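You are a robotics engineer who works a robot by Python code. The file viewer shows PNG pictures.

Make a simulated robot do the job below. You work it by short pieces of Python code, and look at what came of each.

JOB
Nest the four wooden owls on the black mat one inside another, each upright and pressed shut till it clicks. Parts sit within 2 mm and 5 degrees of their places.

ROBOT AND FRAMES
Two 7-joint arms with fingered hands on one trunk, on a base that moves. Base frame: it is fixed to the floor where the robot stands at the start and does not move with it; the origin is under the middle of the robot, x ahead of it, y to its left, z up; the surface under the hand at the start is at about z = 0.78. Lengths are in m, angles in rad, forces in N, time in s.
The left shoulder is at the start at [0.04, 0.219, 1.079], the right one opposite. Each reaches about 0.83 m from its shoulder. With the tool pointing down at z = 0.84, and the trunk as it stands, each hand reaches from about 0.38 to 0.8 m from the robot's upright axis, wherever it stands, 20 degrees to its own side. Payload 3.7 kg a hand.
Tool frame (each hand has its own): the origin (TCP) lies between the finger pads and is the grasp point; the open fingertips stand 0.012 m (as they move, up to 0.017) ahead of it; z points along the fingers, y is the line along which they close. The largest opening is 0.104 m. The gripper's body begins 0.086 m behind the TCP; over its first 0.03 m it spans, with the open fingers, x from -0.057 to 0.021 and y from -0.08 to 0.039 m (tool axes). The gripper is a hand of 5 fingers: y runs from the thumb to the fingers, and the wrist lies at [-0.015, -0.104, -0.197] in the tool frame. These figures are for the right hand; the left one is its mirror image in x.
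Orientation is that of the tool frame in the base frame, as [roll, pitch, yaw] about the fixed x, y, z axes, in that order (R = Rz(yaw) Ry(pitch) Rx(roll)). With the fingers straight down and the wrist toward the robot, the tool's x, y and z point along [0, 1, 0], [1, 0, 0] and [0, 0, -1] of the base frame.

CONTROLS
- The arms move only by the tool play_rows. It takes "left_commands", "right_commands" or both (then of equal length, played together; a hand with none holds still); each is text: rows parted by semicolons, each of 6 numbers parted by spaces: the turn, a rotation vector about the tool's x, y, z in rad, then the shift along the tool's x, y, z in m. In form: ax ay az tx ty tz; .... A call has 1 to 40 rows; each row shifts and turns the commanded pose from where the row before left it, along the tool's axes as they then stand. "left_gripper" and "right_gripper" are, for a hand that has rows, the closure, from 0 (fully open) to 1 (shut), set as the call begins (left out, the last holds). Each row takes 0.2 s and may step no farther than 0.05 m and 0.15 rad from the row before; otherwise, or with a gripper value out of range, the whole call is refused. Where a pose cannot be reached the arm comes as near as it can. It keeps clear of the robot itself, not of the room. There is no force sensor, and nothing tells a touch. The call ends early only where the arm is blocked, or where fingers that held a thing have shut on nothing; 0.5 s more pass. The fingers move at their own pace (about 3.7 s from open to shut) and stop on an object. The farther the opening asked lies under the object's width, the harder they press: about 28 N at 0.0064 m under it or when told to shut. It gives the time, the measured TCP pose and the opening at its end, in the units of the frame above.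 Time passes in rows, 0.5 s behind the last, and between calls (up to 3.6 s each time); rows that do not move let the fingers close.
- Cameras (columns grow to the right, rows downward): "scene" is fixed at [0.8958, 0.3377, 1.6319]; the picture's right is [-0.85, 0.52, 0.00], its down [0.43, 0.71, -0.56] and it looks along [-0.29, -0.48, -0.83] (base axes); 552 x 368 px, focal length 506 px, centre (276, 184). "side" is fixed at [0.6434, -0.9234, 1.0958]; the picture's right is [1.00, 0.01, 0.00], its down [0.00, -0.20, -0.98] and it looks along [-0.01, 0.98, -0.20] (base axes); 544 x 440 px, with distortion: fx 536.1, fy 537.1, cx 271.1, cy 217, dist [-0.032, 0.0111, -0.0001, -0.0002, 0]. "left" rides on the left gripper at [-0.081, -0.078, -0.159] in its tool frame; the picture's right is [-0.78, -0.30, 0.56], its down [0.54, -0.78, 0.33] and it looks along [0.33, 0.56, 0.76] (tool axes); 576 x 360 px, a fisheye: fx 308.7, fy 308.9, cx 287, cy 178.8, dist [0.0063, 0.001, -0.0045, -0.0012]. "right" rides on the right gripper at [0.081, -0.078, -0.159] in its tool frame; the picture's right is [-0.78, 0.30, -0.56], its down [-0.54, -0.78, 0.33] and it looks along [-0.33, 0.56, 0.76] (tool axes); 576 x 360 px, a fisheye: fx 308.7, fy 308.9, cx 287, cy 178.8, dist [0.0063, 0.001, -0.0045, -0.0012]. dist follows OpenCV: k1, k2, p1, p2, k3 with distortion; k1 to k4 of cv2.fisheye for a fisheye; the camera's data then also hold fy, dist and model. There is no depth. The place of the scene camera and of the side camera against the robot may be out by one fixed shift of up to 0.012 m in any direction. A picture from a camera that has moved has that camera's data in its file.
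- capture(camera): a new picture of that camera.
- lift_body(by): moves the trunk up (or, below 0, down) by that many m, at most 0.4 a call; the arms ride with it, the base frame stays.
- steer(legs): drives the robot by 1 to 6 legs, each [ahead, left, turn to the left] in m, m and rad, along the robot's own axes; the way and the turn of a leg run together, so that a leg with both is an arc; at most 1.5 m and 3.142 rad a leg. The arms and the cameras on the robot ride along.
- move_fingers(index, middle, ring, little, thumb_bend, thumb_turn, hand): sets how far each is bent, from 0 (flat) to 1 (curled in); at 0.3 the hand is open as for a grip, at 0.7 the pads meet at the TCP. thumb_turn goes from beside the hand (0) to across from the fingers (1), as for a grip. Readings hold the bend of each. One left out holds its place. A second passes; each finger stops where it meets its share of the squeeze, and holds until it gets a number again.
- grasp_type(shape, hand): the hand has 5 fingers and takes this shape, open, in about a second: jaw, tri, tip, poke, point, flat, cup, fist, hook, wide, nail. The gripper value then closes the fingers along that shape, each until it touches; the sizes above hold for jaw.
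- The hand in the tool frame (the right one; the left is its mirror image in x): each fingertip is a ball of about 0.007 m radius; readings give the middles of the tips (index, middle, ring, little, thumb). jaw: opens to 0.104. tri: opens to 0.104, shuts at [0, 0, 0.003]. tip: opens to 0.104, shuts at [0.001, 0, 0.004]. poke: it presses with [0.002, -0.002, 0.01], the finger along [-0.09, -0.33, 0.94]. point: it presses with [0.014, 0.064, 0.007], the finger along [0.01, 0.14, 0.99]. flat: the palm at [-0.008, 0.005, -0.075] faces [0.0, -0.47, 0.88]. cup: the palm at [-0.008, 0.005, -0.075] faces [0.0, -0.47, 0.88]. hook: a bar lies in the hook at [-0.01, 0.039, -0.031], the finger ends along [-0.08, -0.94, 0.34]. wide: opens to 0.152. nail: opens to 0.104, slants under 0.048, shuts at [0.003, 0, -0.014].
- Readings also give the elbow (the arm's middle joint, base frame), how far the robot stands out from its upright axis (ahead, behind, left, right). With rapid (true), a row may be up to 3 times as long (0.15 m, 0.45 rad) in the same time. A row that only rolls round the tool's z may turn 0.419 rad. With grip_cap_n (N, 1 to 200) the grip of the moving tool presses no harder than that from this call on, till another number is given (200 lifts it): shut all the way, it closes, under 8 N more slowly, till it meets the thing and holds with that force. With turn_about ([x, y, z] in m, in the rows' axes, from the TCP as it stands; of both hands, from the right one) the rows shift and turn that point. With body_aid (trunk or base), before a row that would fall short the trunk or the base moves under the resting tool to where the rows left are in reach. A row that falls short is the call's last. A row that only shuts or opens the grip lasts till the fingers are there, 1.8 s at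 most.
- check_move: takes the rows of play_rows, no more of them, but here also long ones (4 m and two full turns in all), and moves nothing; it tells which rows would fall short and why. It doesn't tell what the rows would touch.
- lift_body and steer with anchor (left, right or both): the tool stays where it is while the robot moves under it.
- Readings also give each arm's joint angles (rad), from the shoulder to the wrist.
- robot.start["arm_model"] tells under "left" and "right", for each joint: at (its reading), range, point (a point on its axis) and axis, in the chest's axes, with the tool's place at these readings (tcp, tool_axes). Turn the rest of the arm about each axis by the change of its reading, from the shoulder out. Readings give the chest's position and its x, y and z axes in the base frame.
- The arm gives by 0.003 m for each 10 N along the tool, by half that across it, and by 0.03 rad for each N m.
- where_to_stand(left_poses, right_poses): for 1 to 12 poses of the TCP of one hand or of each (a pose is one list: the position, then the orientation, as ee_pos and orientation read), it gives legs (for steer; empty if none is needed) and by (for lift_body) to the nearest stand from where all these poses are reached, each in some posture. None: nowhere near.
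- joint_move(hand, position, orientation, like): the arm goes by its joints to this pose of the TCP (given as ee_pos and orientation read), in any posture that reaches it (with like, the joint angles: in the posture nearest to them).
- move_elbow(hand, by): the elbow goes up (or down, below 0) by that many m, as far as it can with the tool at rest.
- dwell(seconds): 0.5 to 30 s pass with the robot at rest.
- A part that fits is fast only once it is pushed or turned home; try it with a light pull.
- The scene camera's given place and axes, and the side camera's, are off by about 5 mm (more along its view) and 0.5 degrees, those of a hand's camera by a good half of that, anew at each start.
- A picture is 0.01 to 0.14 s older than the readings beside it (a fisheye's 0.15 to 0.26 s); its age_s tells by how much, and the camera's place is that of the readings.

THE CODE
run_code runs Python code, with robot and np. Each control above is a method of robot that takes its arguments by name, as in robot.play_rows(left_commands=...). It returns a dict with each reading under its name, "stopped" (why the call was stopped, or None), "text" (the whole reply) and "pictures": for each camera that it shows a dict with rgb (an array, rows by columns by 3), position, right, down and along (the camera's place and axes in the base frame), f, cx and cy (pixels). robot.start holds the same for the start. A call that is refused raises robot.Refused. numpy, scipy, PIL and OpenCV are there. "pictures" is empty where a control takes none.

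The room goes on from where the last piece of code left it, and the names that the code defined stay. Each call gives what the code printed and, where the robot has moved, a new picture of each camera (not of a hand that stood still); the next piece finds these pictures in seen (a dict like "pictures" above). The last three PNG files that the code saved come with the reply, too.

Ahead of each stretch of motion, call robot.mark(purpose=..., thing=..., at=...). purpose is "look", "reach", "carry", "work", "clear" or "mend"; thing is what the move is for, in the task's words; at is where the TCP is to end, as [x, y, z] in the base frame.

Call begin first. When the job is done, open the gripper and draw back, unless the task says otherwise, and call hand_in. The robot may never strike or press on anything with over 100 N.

Request:
begin()

```text
The code runs in /workdir/runs/start0.
time_s: 0.0
left_ee_pos: [0.4787, 0.1377, 1.0687]
left_orientation: [-3.138, 0.0, 1.572]
left_width: 0.104
left_shape: jaw
left_bend: [0.3, 0.3, 0.3, 0.3, 0.3, 0.97]
left_fingertips: [[-0.0054, 0.0571, 0.0031], [0.011, 0.0593, 0.004], [0.028, 0.0603, -0.0005], [0.043, 0.0573, -0.0193], [-0.0003, -0.0599, 0.0014]]
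left_joint angles: [1.573, 0.586, -0.902, 1.904, 1.126, -1.965, 1.047]
left_elbow: [0.3156, 0.3822, 1.0943]
right_ee_pos: [0.5303, -0.2349, 1.0154]
right_orientation: [-3.138, 0.0, 1.571]
right_width: 0.1037
right_shape: jaw
right_bend: [0.3, 0.3, 0.3, 0.3, 0.3, 0.97]
right_fingertips: [[0.0057, 0.0574, 0.0029], [-0.0116, 0.0583, 0.0047], [-0.0284, 0.0589, -0.0004], [-0.0433, 0.0574, -0.0188], [0.0001, -0.0589, 0.0021]]
right_joint angles: [1.354, 0.782, -0.803, 1.813, -2.114, 1.766, -2.398]
right_elbow: [0.2724, -0.4327, 1.0435]
trunk travel left (down, up): [-0.316, 0.155]
robot x, y, heading: [-0.0032, 0.0017, -0.003]
stands out: [0.607, 0.391, 0.456, 0.512]
chest position: [0.0014, 0.0006, 1.078]
chest axes: [[1.0, 0.0, -0.0021], [0.0, 1.0, 0.0004], [0.0021, -0.0004, 1.0]]
at 0 s; pictures: scene, right, left, side
```

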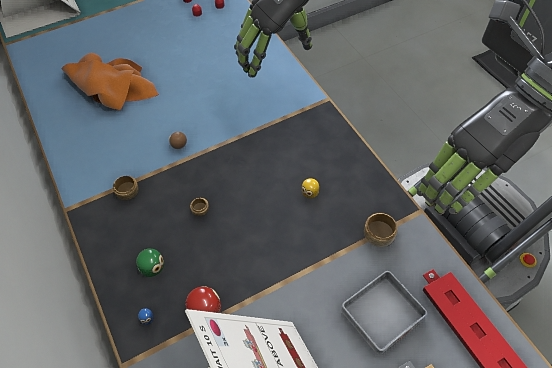

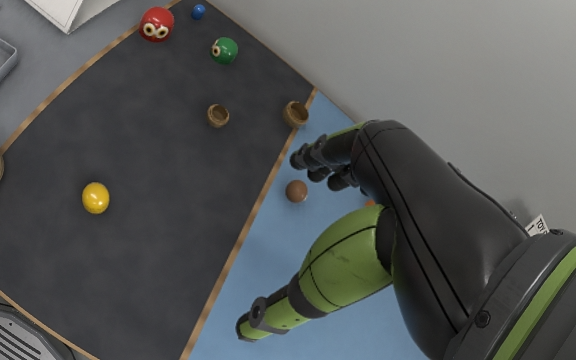

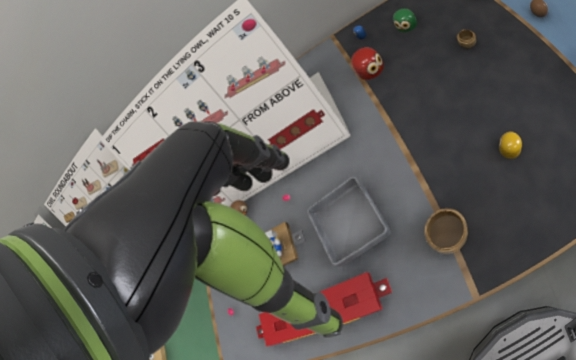

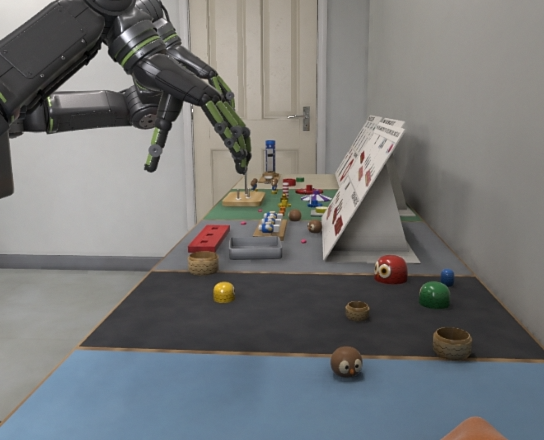

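```python
import numpy as np, cv2, os
from PIL import Image
S=robot.start
print([k for k in S.keys()])
for k,p in S['pictures'].items():
    print(k,{kk:(vv if kk!='rgb' else vv.shape) for kk,vv in p.items()})
print(S['arm_model'])
def up(img,box,s,name):
    x0,y0,x1,y1=box
    c=cv2.resize(img[y0:y1,x0:x1],None,fx=s,fy=s,interpolation=cv2.INTER_CUBIC)
    Image.fromarray(c).save(name)
P=S['pictures']
up(P['scene']['rgb'],(60,100,430,368),4,'a.png')
up(P['side']['rgb'],(170,230,490,390),5,'b.png')
up(P['right']['rgb'],(0,0,340,240),4,'c.png')
print(os.getcwd())
```

```text
['stopped', 'text', 'time_s', 'left_ee_pos', 'left_orientation', 'left_width', 'left_shape', 'left_bend', 'left_fingertips', 'left_joint angles', 'left_elbow', 'right_ee_pos', 'right_orientation', 'right_width', 'right_shape', 'right_bend', 'right_fingertips', 'right_joint angles', 'right_elbow', 'trunk travel left (down, up)', 'robot x, y, heading', 'stands out', 'chest position', 'chest axes', 'pictures', 'arm_model']
scene {'position': array([0.8958, 0.3377, 1.6319]), 'right': array([-0.8532,  0.5215,  0.    ]), 'down': array([ 0.433 ,  0.7085, -0.5572]), 'along': array([-0.2906, -0.4755, -0.8303]), 'f': 505.5, 'cx': 276.0, 'cy': 184.0, 'age_s': 0.083, 'rgb': (368, 552, 3)}
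right {'position': array([ 0.4517, -0.1531,  1.1746]), 'right': array([ 0.2967, -0.7769,  0.5554]), 'down': array([-0.7784, -0.5337, -0.3307]), 'along': array([ 0.5533, -0.3342, -0.763 ]), 'f': 308.7, 'cx': 287.0, 'cy': 178.8, 'fy': 308.9, 'dist': array([ 0.0063,  0.001 , -0.0045, -0.0012]), 'model': 'fisheye', 'age_s': 0.201, 'rgb': (360, 576, 3)}
left {'position': array([0.3994, 0.0566, 1.2273]), 'right': array([-0.2989, -0.775 , -0.5568]), 'down': array([-0.7763,  0.5368, -0.3304]), 'along': array([ 0.555 ,  0.3335, -0.7621]), 'f': 308.7, 'cx': 287.0, 'cy': 178.8, 'fy': 308.9, 'dist': array([ 0.0063,  0.001 , -0.0045, -0.0012]), 'model': 'fisheye', 'age_s': 0.213, 'rgb': (360, 576, 3)}
side {'position': array([ 0.6434, -0.9234,  1.0958]), 'right': array([0.9999, 0.0145, 0.    ]), 'down': array([ 0.0029, -0.201 , -0.9796]), 'along': array([-0.0142,  0.9795, -0.2011]), 'f': 536.1, 'cx': 271.1, 'cy': 217.0, 'fy': 537.1, 'dist': array([-0.032 ,  0.0111, -0.0001, -0.0002,  0.    ]), 'model': 'radial', 'age_s': 0.079, 'rgb': (440, 544, 3)}
{'left': {'at': [1.57237, 0.58573, -0.90268, 1.90468, 1.12644, -1.96611, 1.0472], 'range': [[-1.15192, 2.96706], [-0.40143, 2.56563], [-2.56563, 2.56563], [0.03491, 2.51327], [-2.86234, 2.86234], [-2.00713, 2.00713], [-3.00197, 3.00197]], 'point': [[0.0377, 0.1511, 0.0006], [0.0377, 0.2196, 0.0006], [0.117, 0.2722, 0.0009], [0.3107, 0.3819, 0.0139], [0.3419, 0.3132, 0.073], [0.3687, 0.1541, 0.1896], [0.402, 0.1541, 0.1458]], 'axis': [[0.0, -1.0, 0.0004], [-0.0037, 0.0004, 1.0], [-0.8333, -0.5528, -0.0028], [0.3454, -0.5165, -0.7835], [-0.1348, 0.7989, -0.5861], [-0.6901, -0.5002, -0.5231], [-0.6043, 0.0005, 0.7967]], 'slides': [False, False, False, False, False, False, False], 'tcp': [0.4738, 0.139, -0.0073], 'tool_axes': [[0.0001, 1.0, -0.0006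], [1.0, -0.0001, 0.0032], [0.0032, -0.0006, -1.0]]}, 'right': {'at': [1.35525, 0.78208, -0.8032, 1.8127, -2.11377, 1.76575, -2.39756], 'range': [[-1.15192, 2.96706], [-0.40143, 2.56563], [-2.56563, 2.56563], [0.03491, 2.51327], [-2.86234, 2.86234], [-2.00713, 2.00713], [-3.00197, 3.00197]], 'point': [[0.0377, -0.1502, 0.0007], [0.0377, -0.2187, 0.0008], [0.1037, -0.2858, -0.0135], [0.2705, -0.432, -0.0354], [0.33, -0.381, 0.0197], [0.4211, -0.2486, 0.1372], [0.4543, -0.2486, 0.0934]], 'axis': [[0.0, -1.0, 0.0004], [-0.2119, -0.0004, -0.9773], [0.6934, -0.7048, -0.15], [-0.3258, -0.4923, 0.8071], [0.4579, 0.6648, 0.5903], [-0.5399, 0.7354, -0.4094], [0.6042, 0.0, -0.7969]], 'slides': [False, False, False, False, False, False, False], 'tcp': [0.5261, -0.2337, -0.0597], 'tool_axes': [[-0.0004, 1.0, -0.0004], [1.0, 0.0004, 0.0029], [0.0029, -0.0004, -1.0]]}}
/workdir/runs/start0
at 0 s; pictures: a.png, b.png, c.png
```

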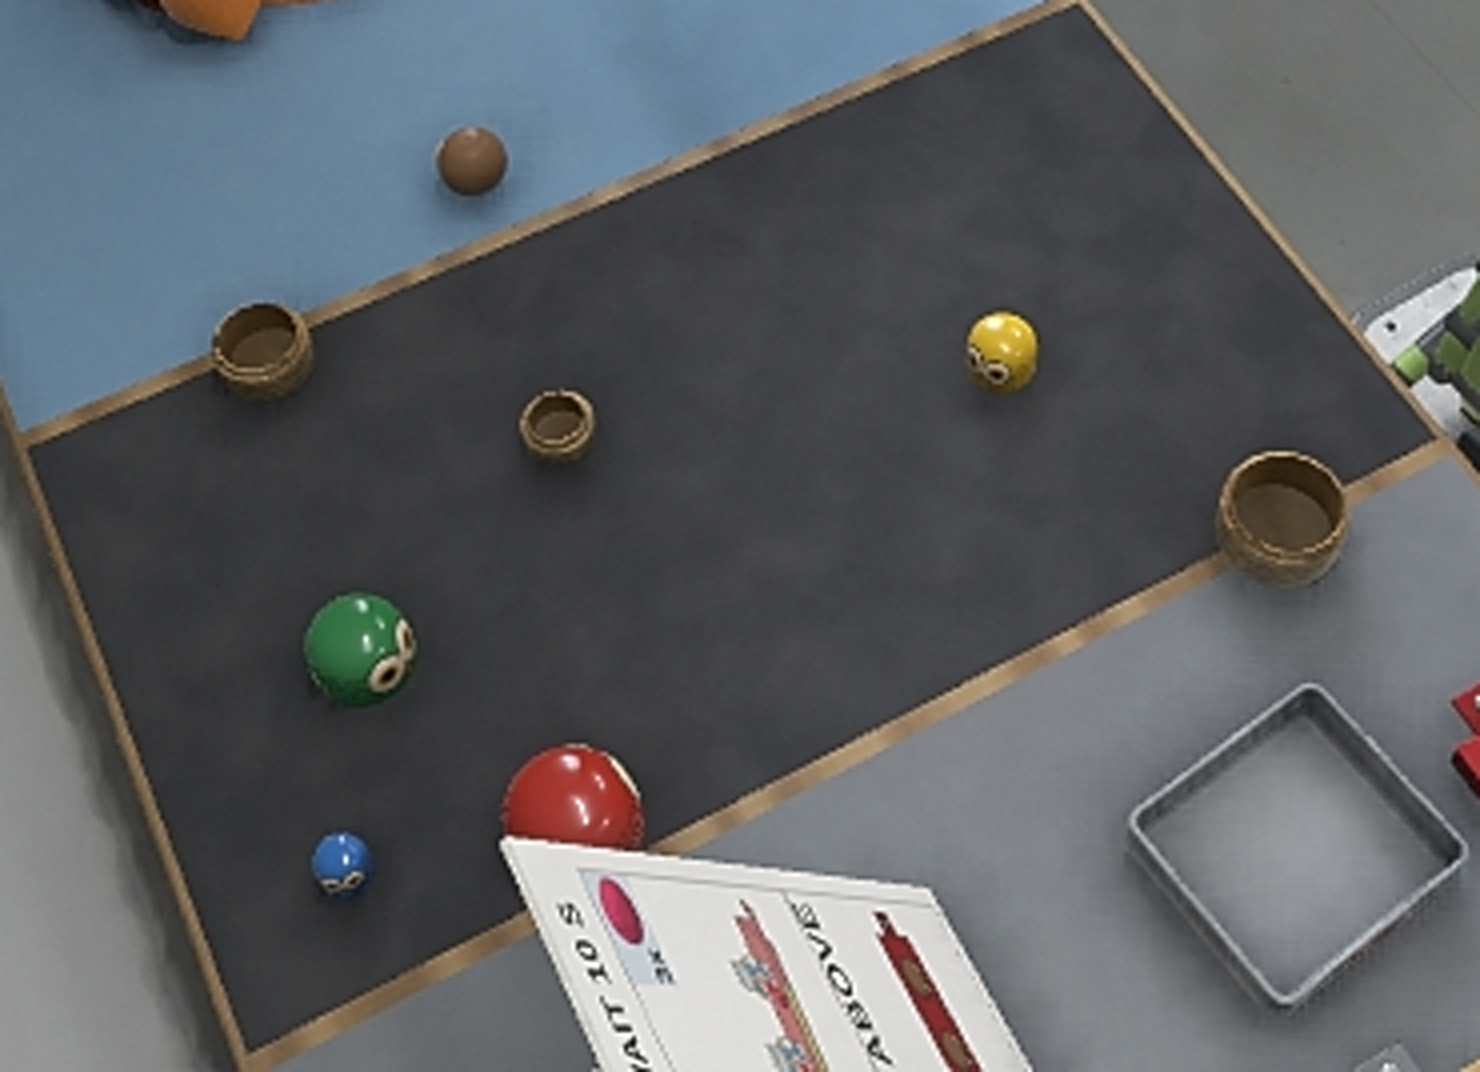

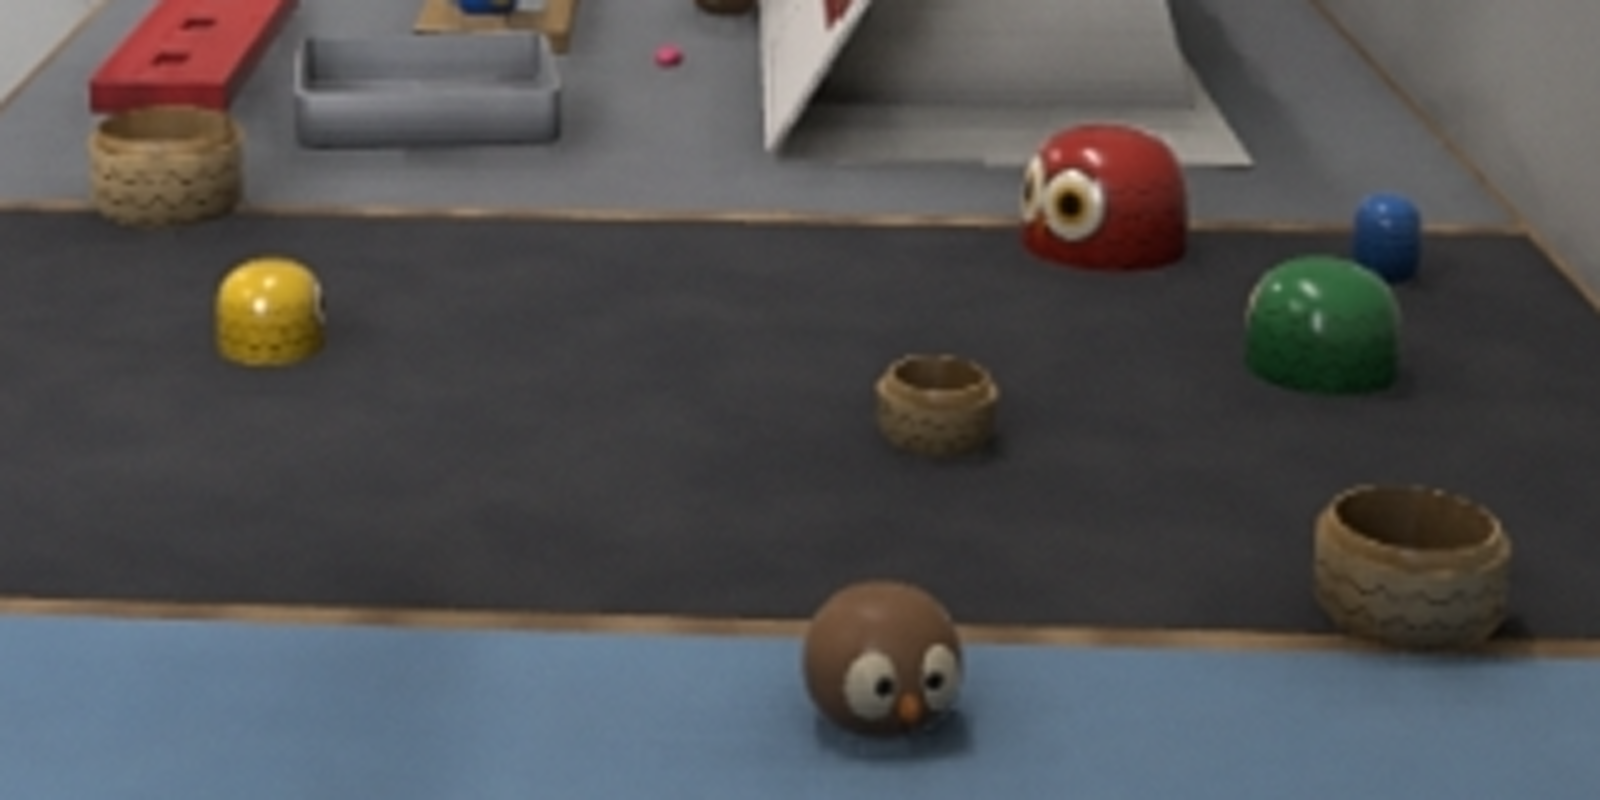

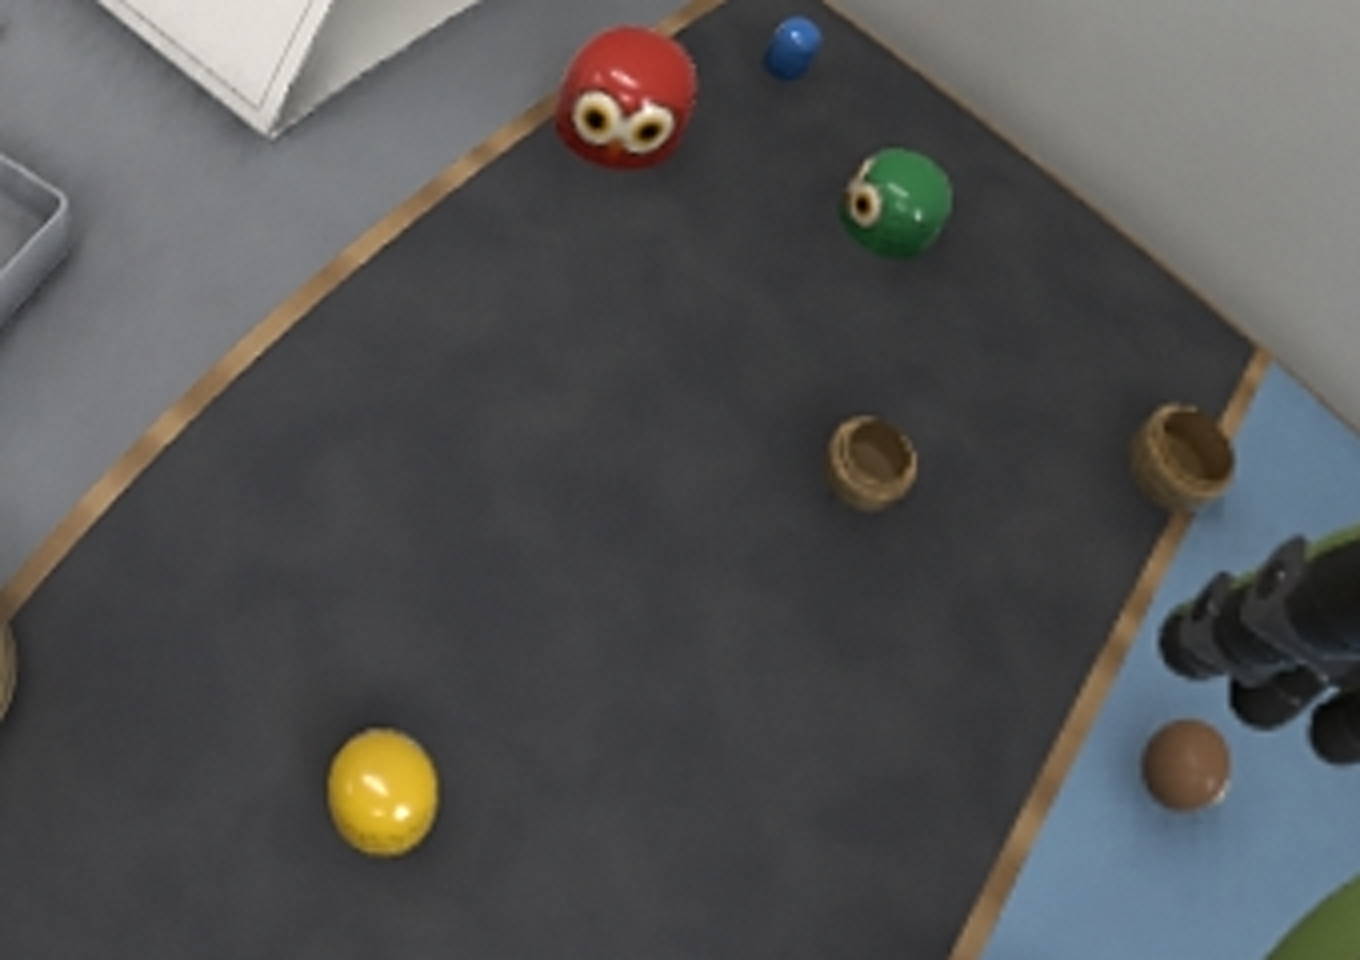

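```python
def cap(cam,n=6):
    ims=[]
    for i in range(n):
        r=robot.capture(camera=cam)
        p=r['pictures'][cam]
        ims.append(p['rgb'].astype(np.float32))
    q=dict(p); q['rgb']=np.clip(np.mean(ims,0)+0.5,0,255).astype(np.uint8); q['f32']=np.mean(ims,0); q['sd']=np.std(ims,0).mean()
    return q,r
A0={}
for c in ['scene','side','right','left']:
    A0[c],r=cap(c,4)
    print(c,A0[c]['sd'],A0[c]['position'],r.get('time_s'))
print(r['text'])
def crop(img,cx,cy,h,s):
    M=np.array([[s,0,-(cx-h)*s],[0,s,-(cy-h)*s]],float)
    return cv2.warpAffine(img,M,(int(2*h*s),int(2*h*s)),flags=cv2.INTER_CUBIC)
px={'scene':dict(blue=(145,316),yel=(310,188),grn=(150,262),red=(203,302),cS=(199,206),cM=(125,187),cL=(381,229)),
'side':dict(blue=(447,277),yel=(224,292),grn=(434,295),red=(391,269),cS=(357,311),cM=(452,343),cL=(203,263)),
'right':dict(blue=(198,12),yel=(95,198),grn=(224,51),red=(156,24),cS=(218,116),cM=(296,114)),
'left':dict(blue=(359,32),yel=(510,145),grn=(404,20),red=(367,63),cS=(466,38),cL=(446,230))}
for nm,cs in [('a',['scene']),('b',['side']),('c',['left'])]:
    c=cs[0]
    t=[crop(A0[c]['rgb'],*v,24,8) for k,v in px[c].items()]
    while len(t)<8: t.append(t[0]*0)
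    im=np.vstack([np.hstack(t[:4]),np.hstack(t[4:])])
    im=(255*(im/255.)**0.7).astype(np.uint8)
    Image.fromarray(im).save(nm+'.png')
```

```text
scene 0.60315037 [0.8958 0.3377 1.6319] None
side 0.63216054 [ 0.6434 -0.9234  1.0958] None
right 3.6983273 [ 0.4517 -0.1531  1.1746] None
left 5.823976 [0.3994 0.0566 1.2273] None
taken
at 0 s; pictures: a.png, b.png, c.png
```

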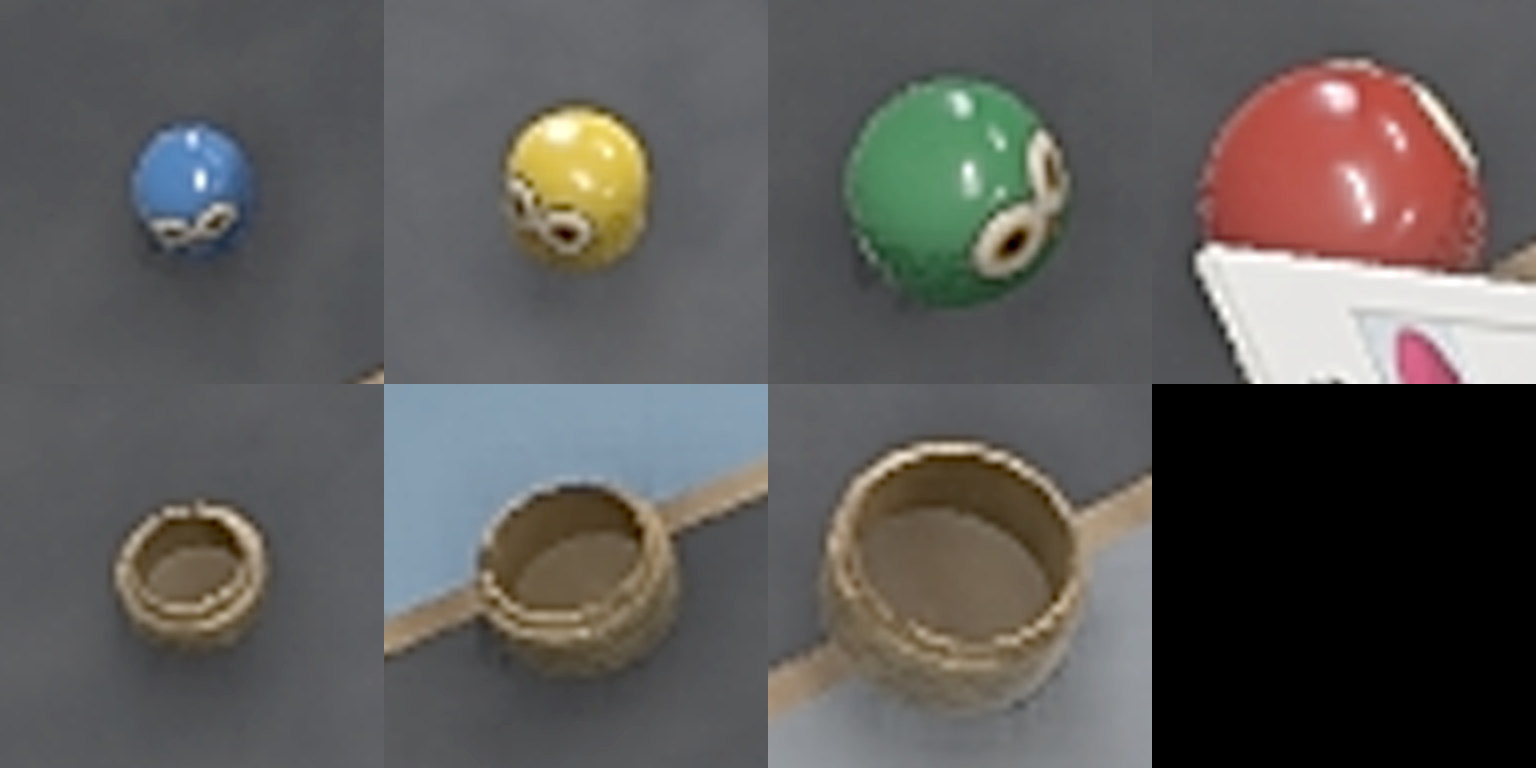

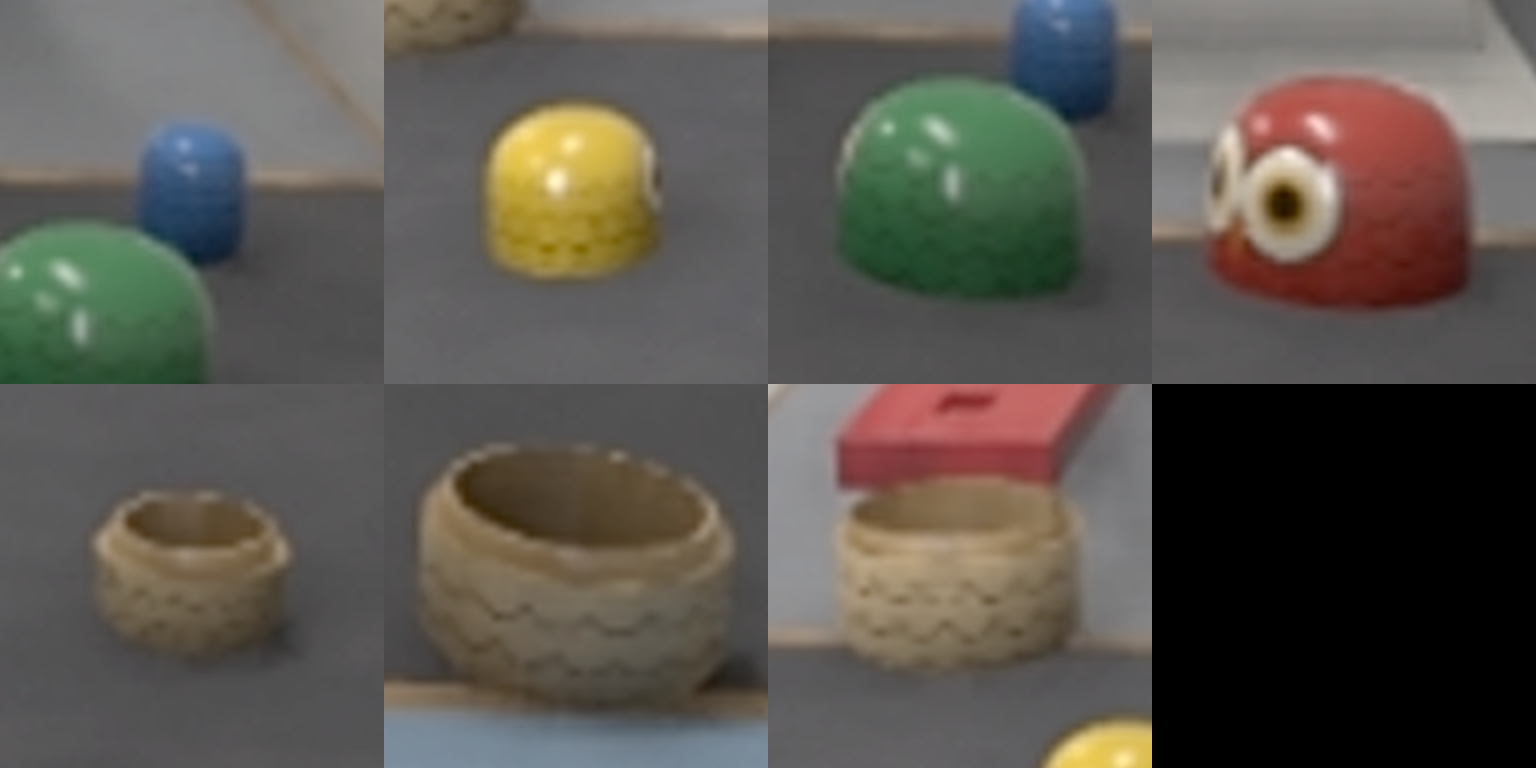

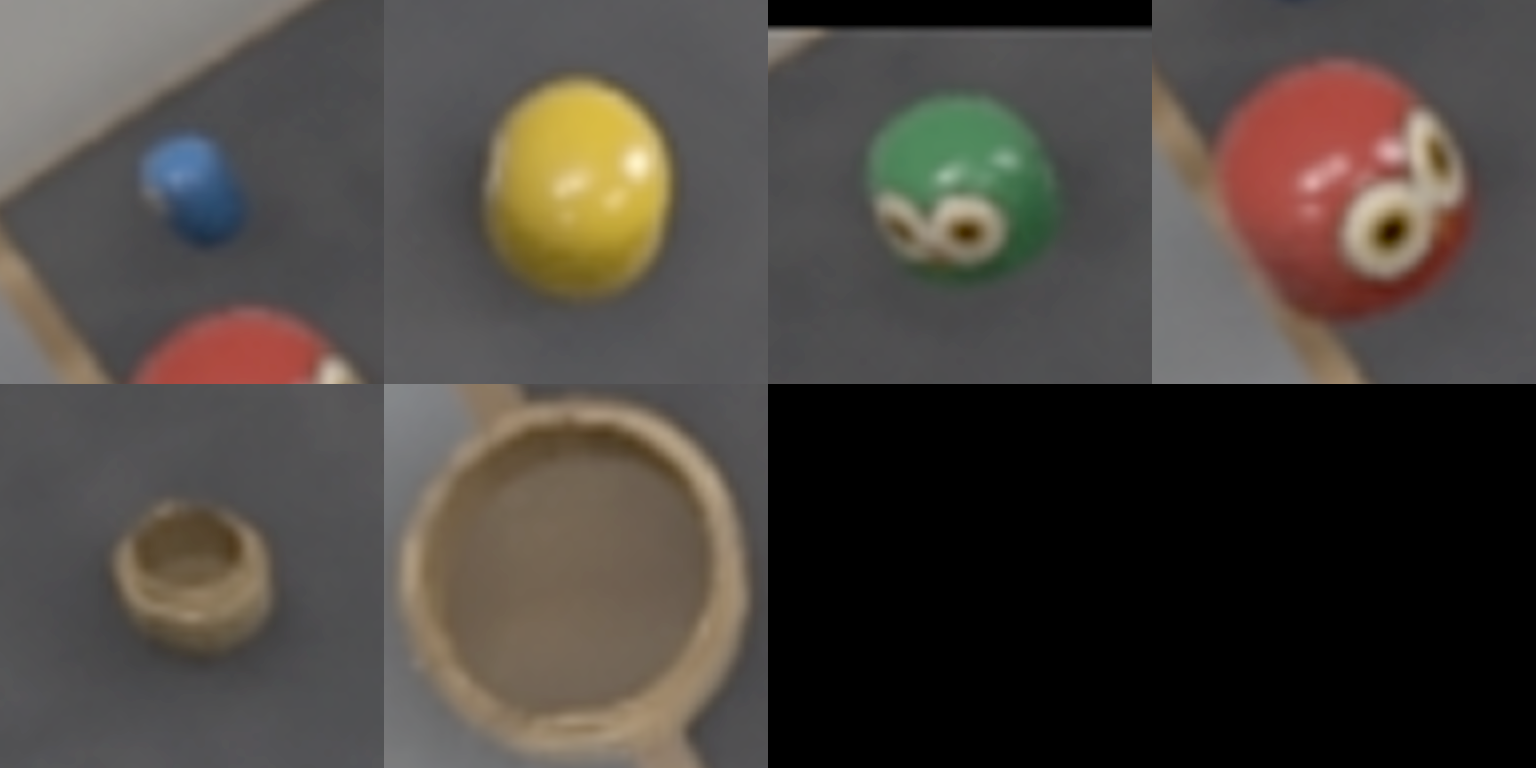

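```python
from scipy.spatial.transform import Rotation as Rot
from scipy.optimize import least_squares
np.set_printoptions(precision=4,suppress=True,linewidth=160)
def camRT(p,d=None):
    R=np.array([p['right'],p['down'],p['along']],float).T
    u,s,vt=np.linalg.svd(R); R=u@vt
    t=np.array(p['position'],float)
    if d is not None:
        t=t+R@d[3:6]; R=R@Rot.from_rotvec(d[:3]).as_matrix()
    return R,t
def projc(p,Xc):
    Xc=np.atleast_2d(Xc)
    fx=p['f']; fy=p.get('fy',fx); m=p.get('model')
    if m=='fisheye':
        r=np.hypot(Xc[:,0],Xc[:,1]); th=np.arctan2(r,Xc[:,2]); k=p['dist']
        td=th*(1+k[0]*th**2+k[1]*th**4+k[2]*th**6+k[3]*th**8)
        x=Xc[:,0]/np.maximum(r,1e-12)*td; y=Xc[:,1]/np.maximum(r,1e-12)*td
    else:
        x=Xc[:,0]/Xc[:,2]; y=Xc[:,1]/Xc[:,2]
        if m=='radial':
            k1,k2,p1,p2,k3=p['dist']; r2=x*x+y*y; g=1+k1*r2+k2*r2**2+k3*r2**3
            x,y=x*g+2*p1*x*y+p2*(r2+2*x*x), y*g+p1*(r2+2*y*y)+2*p2*x*y
    return np.c_[fx*x+p['cx'],fy*y+p['cy']]
def proj(p,X,d=None):
    R,t=camRT(p,d); return projc(p,(np.atleast_2d(X)-t)@R)
def ray(p,uv,d=None):
    R,t=camRT(p,d); fx=p['f']; fy=p.get('fy',fx); m=p.get('model')
    x=(uv[0]-p['cx'])/fx; y=(uv[1]-p['cy'])/fy
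    if m=='fisheye':
        td=np.hypot(x,y); th=td; k=p['dist']
        for i in range(20): th=td/(1+k[0]*th**2+k[1]*th**4+k[2]*th**6+k[3]*th**8)
        v=np.array([x/td*np.sin(th),y/td*np.sin(th),np.cos(th)])
    else:
        if m=='radial':
            K=np.array([[fx,0,p['cx']],[0,fy,p['cy']],[0,0,1]])
            x,y=cv2.undistortPoints(np.array([[uv]],float),K,np.array(p['dist'],float))[0,0]
        v=np.array([x,y,1.]); v/=np.linalg.norm(v)
    return t,R@v
def tri(rs):
    A=np.zeros((3,3)); b=np.zeros(3)
    for t,v in rs:
        M=np.eye(3)-np.outer(v,v); A+=M; b+=M@t
    X=np.linalg.solve(A,b)
    return X,[np.linalg.norm(np.cross(X-t,v)) for t,v in rs]
def onz(p,uv,z,d=None):
    t,v=ray(p,uv,d); return t+v*(z-t[2])/v[2]
X0={}
for k in px['scene']:
    X,e=tri([ray(A0[c],px[c][k]) for c in px if k in px[c]]); X0[k]=X
    print(k,X,np.array(e))
# sign
print('sign top',tri([ray(A0['scene'],(185.5,310)),ray(A0['side'],(405,130)),ray(A0['left'],(247,-2))]))
print('sign bottom',tri([ray(A0['right'],(68,34)),ray(A0['side'],(324,260)),ray(A0['left'],(349,137))]))
print('ball',tri([ray(A0['right'],(296.5,191)),ray(A0['side'],(346.5,361.5)),ray(A0['scene'],(178,140))]))
for uv in [(67,212),(122,362),(330,101),(418,209)]: print(onz(A0['scene'],uv,0.78))
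for c,n in [('side','a'),('left','b'),('scene','c')]:
    Image.fromarray(cv2.resize(A0[c]['rgb'],None,fx=2.6,fy=2.6,interpolation=cv2.INTER_CUBIC)).save(n+'.png')
```

```text
blue [ 0.9315 -0.0271  0.7977] [0.0018 0.0102 0.0036 0.0091]
yel [ 0.5473 -0.0947  0.7969] [0.0046 0.0082 0.0045 0.0069]
grn [ 0.8837 -0.1162  0.7964] [0.0024 0.0105 0.0029 0.0092]
red [0.8374 0.0054 0.8021] [0.0013 0.0119 0.005  0.0094]
cS [ 0.7543 -0.1744  0.7947] [0.0029 0.0079 0.0026 0.0078]
cM [ 0.8619 -0.2886  0.7995] [0.0008 0.0041 0.0045]
cL [0.494  0.0531 0.8054] [0.0014 0.006  0.005 ]
sign top (array([0.8768, 0.0967, 1.0424]), [np.float64(0.002375687663561525), np.float64(0.011738241068001995), np.float64(0.011317574654069566)])
sign bottom (array([0.7259, 0.1106, 0.7892]), [np.float64(0.003183429904639397), np.float64(0.010834247936596354), np.float64(0.007728631484328419)])
ball (array([ 0.7208, -0.341 ,  0.8   ]), [np.float64(0.005526318119001179), np.float64(0.004298535667150163), np.float64(0.0017531457309374126)])
[ 0.981  -0.3071  0.78  ]
[0.9969 0.0183 0.78  ]
[ 0.3737 -0.2804  0.78  ]
[0.3905 0.0458 0.78  ]
at 0 s; pictures: a.png, b.png, c.png
```

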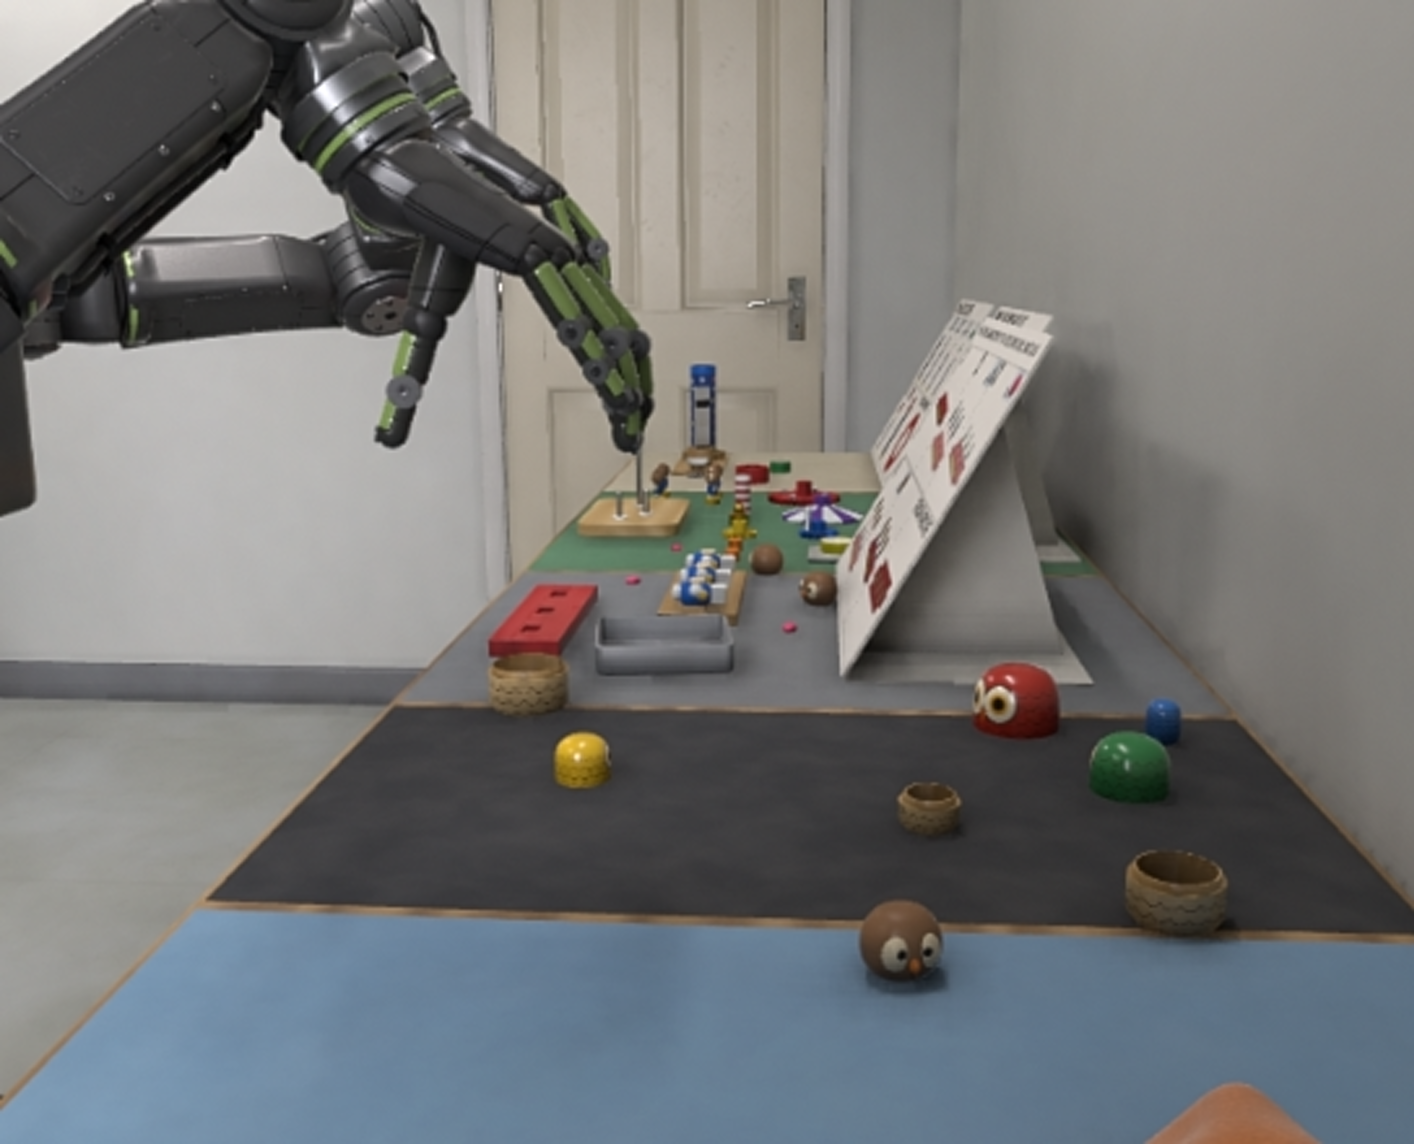

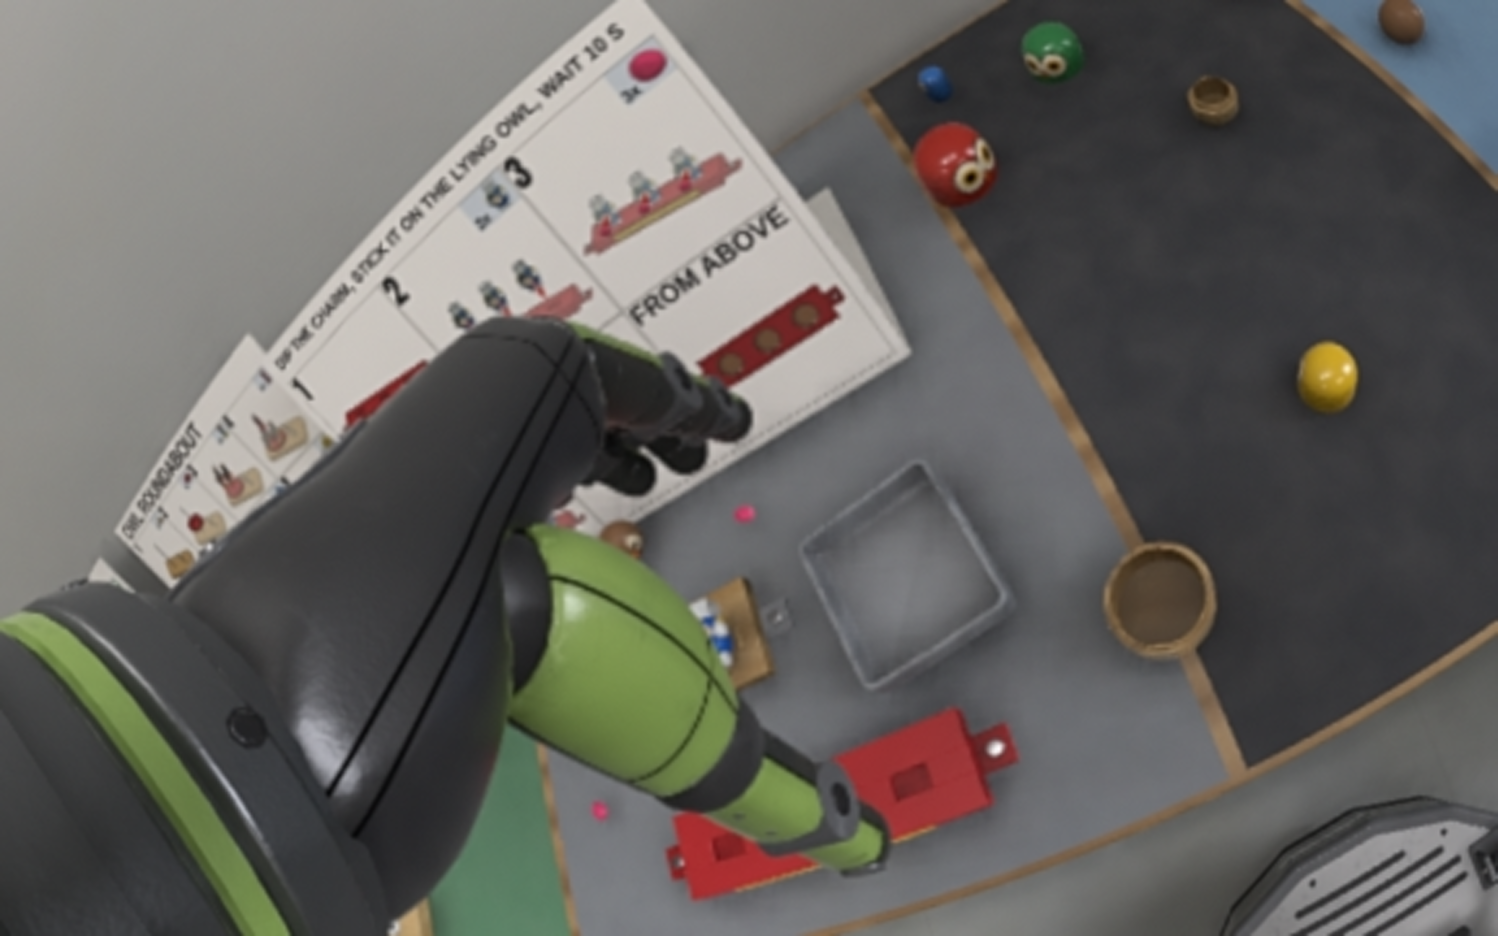

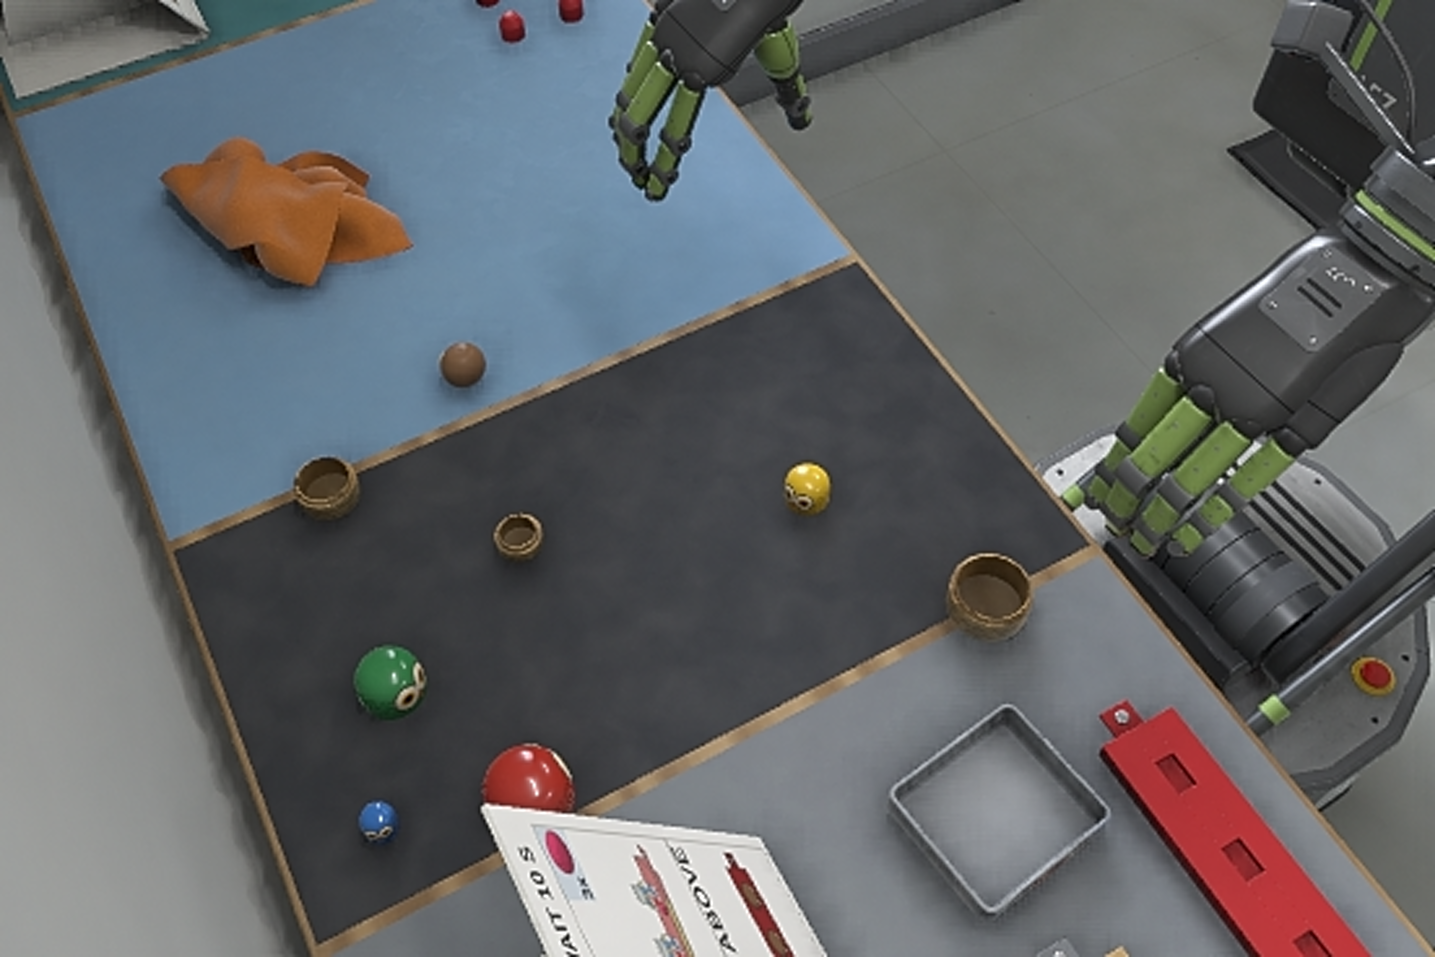

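```python
from scipy.ndimage import map_coordinates
from scipy.spatial import ConvexHull
ANG=np.linspace(0,2*np.pi,72,endpoint=False); CS=np.c_[np.cos(ANG),np.sin(ANG)]
def prof_top(R,H,f0=0.45,n=2.3,tap=0.0,rb=0.0):
    t=np.linspace(0,np.pi/2,14); h0=f0*H; R1=R*(1-tap)
    pr=[(R-rb,0),(R,rb+1e-5)]+[(R1*max(np.cos(a),1e-9)**(2/n),h0+(H-h0)*max(np.sin(a),1e-9)**(2/n)) for a in t]
    return np.array(pr)
def prof_cup(R,Hs,Rl,Hl,fb=0.85):
    return np.array([(R*fb,0),(R*(fb+(1-fb)*0.55),Hs*0.2),(R*(fb+(1-fb)*0.88),Hs*0.4),(R,Hs*0.65),(R,Hs),(Rl,Hl)])
def pts_of(pr,c,Rm=None):
    Pp=np.concatenate([np.c_[CS*r,np.full(len(CS),z)] for r,z in pr])
    if Rm is not None: Pp=Pp@Rm.T
    return Pp+c
def outline(uv,step=1.5):
    h=ConvexHull(uv); v=uv[h.vertices]; v=np.vstack([v,v[:1]])
    s=np.r_[0,np.cumsum(np.linalg.norm(np.diff(v,axis=0),axis=1))]
    N=int(np.clip(s[-1]/step,24,90)); q=np.linspace(0,s[-1],N,endpoint=False)
    o=np.c_[np.interp(q,s,v[:,0]),np.interp(q,s,v[:,1])]
    t=np.roll(o,-1,0)-np.roll(o,1,0); t/=np.linalg.norm(t,axis=1)[:,None]
    n=np.c_[t[:,1],-t[:,0]]
    if np.mean(np.sum(n*(o-o.mean(0)),1))<0: n=-n
    return o,n
def img32(p): return p['f32'] if 'f32' in p else p['rgb'].astype(np.float32)
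def find_edges(p,o,n,w=2.5,mode='any',thr=6):
    if 'spl' not in p:
        from scipy.ndimage import spline_filter
        p['spl']=[spline_filter(img32(p)[...,c],3) for c in range(3)]
    s=np.arange(-w-0.5,w+0.51,0.1)
    Q=o[:,None,:]+s[None,:,None]*n[:,None,:]
    V=np.stack([map_coordinates(p['spl'][c],[Q[...,1],Q[...,0]],order=3,prefilter=False,mode='nearest') for c in range(3)],-1)
    G=V[:,10:]-V[:,:-10]; sm=s[5:-5]
    if mode=='any': g=np.linalg.norm(G,axis=2)
    elif mode=='up': g=G.sum(2)/1.732
    elif mode=='down': g=-G.sum(2)/1.732
    else: g=-(G@np.array(mode,float))/np.linalg.norm(mode)
    i=np.argmax(g*np.exp(-0.5*(sm/(2.5*w))**2),1); gm=g[np.arange(len(o)),i]
    e=o+sm[i][:,None]*n; H,W=p['rgb'].shape[:2]
    ok=(i>0)&(i<len(sm)-1)&(gm>thr)&(e[:,0]>1)&(e[:,1]>1)&(e[:,0]<W-2)&(e[:,1]<H-2)
    return e,ok,gm
def supres(uv,e,n): return np.max(uv@n.T,0)-np.sum(e*n,1)
PAR={'zt':[0.783],'dome':[0.45,2.3,0.0],'fb':[0.85],
 's_blue':[0.011,0.029,0.6],'s_yel':[0.0175,0.029],'s_grn':[0.0235,0.036],'s_red':[0.0295,0.045],
 's_cS':[0.0175,0.018,0.0145,0.022,0.013],'s_cM':[0.0235,0.023,0.0205,0.027,0.019],'s_cL':[0.0295,0.030,0.0265,0.034,0.025],'s_ball':[0.019]}
for k in X0: PAR['p_'+k]=list(X0[k][:2])
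PAR['p_ball']=[0.7208,-0.341]
for c in ['scene','side','right','left']: PAR['d_'+c]=[0]*6
PAR={k:np.array(v,float) for k,v in PAR.items()}
def profile(Pm,k):
    s=Pm['s_'+k]
    if k=='ball':
        t=np.linspace(-np.pi/2,np.pi/2,31); return np.c_[s[0]*np.cos(t),s[0]*(1+np.sin(t))]
    if k=='blue': return prof_top(s[0],s[1],s[2],Pm['dome'][1],0,0.0015)
    if k[0]=='c': return prof_cup(*s[:4],Pm['fb'][0])
    return prof_top(s[0],s[1],*Pm['dome'])
def feat(Pm,k,f,c=None,Rm=None):
    if c is None: c=np.r_[Pm['p_'+k],Pm['zt']]
    if f=='sil': return pts_of(profile(Pm,k),c,Rm)
    s=Pm['s_'+k]
    if f=='rim': return pts_of([(s[4],s[3])],c,Rm)
px['scene']['ball']=(178,140); px['side']['ball']=(346.5,361.5); px['right']['ball']=(296.3,191); px['left']['ball']=(539,7)
def solve(Pm,keys,fun,**kw):
    x0=np.concatenate([Pm[k] for k in keys]); ix=np.cumsum([0]+[len(Pm[k]) for k in keys])
    def un(x):
        Q=dict(Pm)
        for j,k in enumerate(keys): Q[k]=x[ix[j]:ix[j+1]]
        return Q
    def jac(x):
        f0=fun(un(x)); J=np.zeros((len(f0),len(x)))
        for j in range(len(x)):
            y=x.copy(); y[j]+=2e-5; J[:,j]=(fun(un(y))-f0)/2e-5
        return J
    r=least_squares(lambda x:fun(un(x)),x0,jac=jac,x_scale='jac',**kw)
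    try: sd=np.sqrt(np.diag(np.linalg.inv(r.jac.T@r.jac)))
    except Exception: sd=np.zeros(len(x0))
    return un(r.x.copy()),{k:sd[ix[j]:ix[j+1]] for j,k in enumerate(keys)},r
SIG={'scene':np.r_[[0.009]*3,0.009,0.009,0.012],'side':np.r_[[0.009]*3,0.009,0.009,0.012],'right':np.r_[[0.005]*3,0.003,0.003,0.004],'left':np.r_[[0.005]*3,0.003,0.003,0.004]}
def f0(Q):
    r=[]
    for c in px:
        for k in px[c]:
            uv=proj(A0[c],feat(Q,k,'sil'),Q['d_'+c]); r.append(((uv.max(0)+uv.min(0))/2-px[c][k])/0.5)
        r.append(Q['d_'+c]/SIG[c])
    return np.concatenate(r)
PAR,sd,r=solve(PAR,[k for k in PAR if k[:2] in('p_','d_','zt')],f0)
for k in sd: print(k,PAR[k],sd[k])
print(np.std(r.fun))
```

```text
zt [0.7804] [0.0047]
p_blue [ 0.9286 -0.0295] [0.0051 0.0028]
p_yel [ 0.5439 -0.0975] [0.0026 0.0025]
p_grn [ 0.8802 -0.1188] [0.0047 0.0028]
p_red [0.8349 0.0029] [0.0043 0.0028]
p_cS [ 0.7502 -0.1766] [0.0037 0.0028]
p_cM [ 0.8545 -0.2917] [0.0045 0.0035]
p_cL [0.4891 0.0524] [0.0025 0.0027]
p_ball [ 0.7131 -0.3441] [0.0035 0.0037]
d_scene [0.0103 0.0037 0.011  0.0017 0.0098 0.0021] [0.0052 0.0052 0.0034 0.0055 0.0056 0.0067]
d_side [-0.0141 -0.0029  0.0105 -0.0067 -0.0041 -0.0022] [0.0026 0.0036 0.0022 0.0042 0.0044 0.008 ]
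d_right [-0.0044  0.0001 -0.002   0.0013  0.0011  0.0037] [0.0036 0.004  0.0031 0.0025 0.0024 0.0027]
d_left [-0.0005  0.0019 -0.0073 -0.0019  0.0005 -0.0014] [0.0036 0.0035 0.0034 0.0025 0.0025 0.0028]
0.8458783764555474
at 0 s; pictures: none, as the robot has not moved
```

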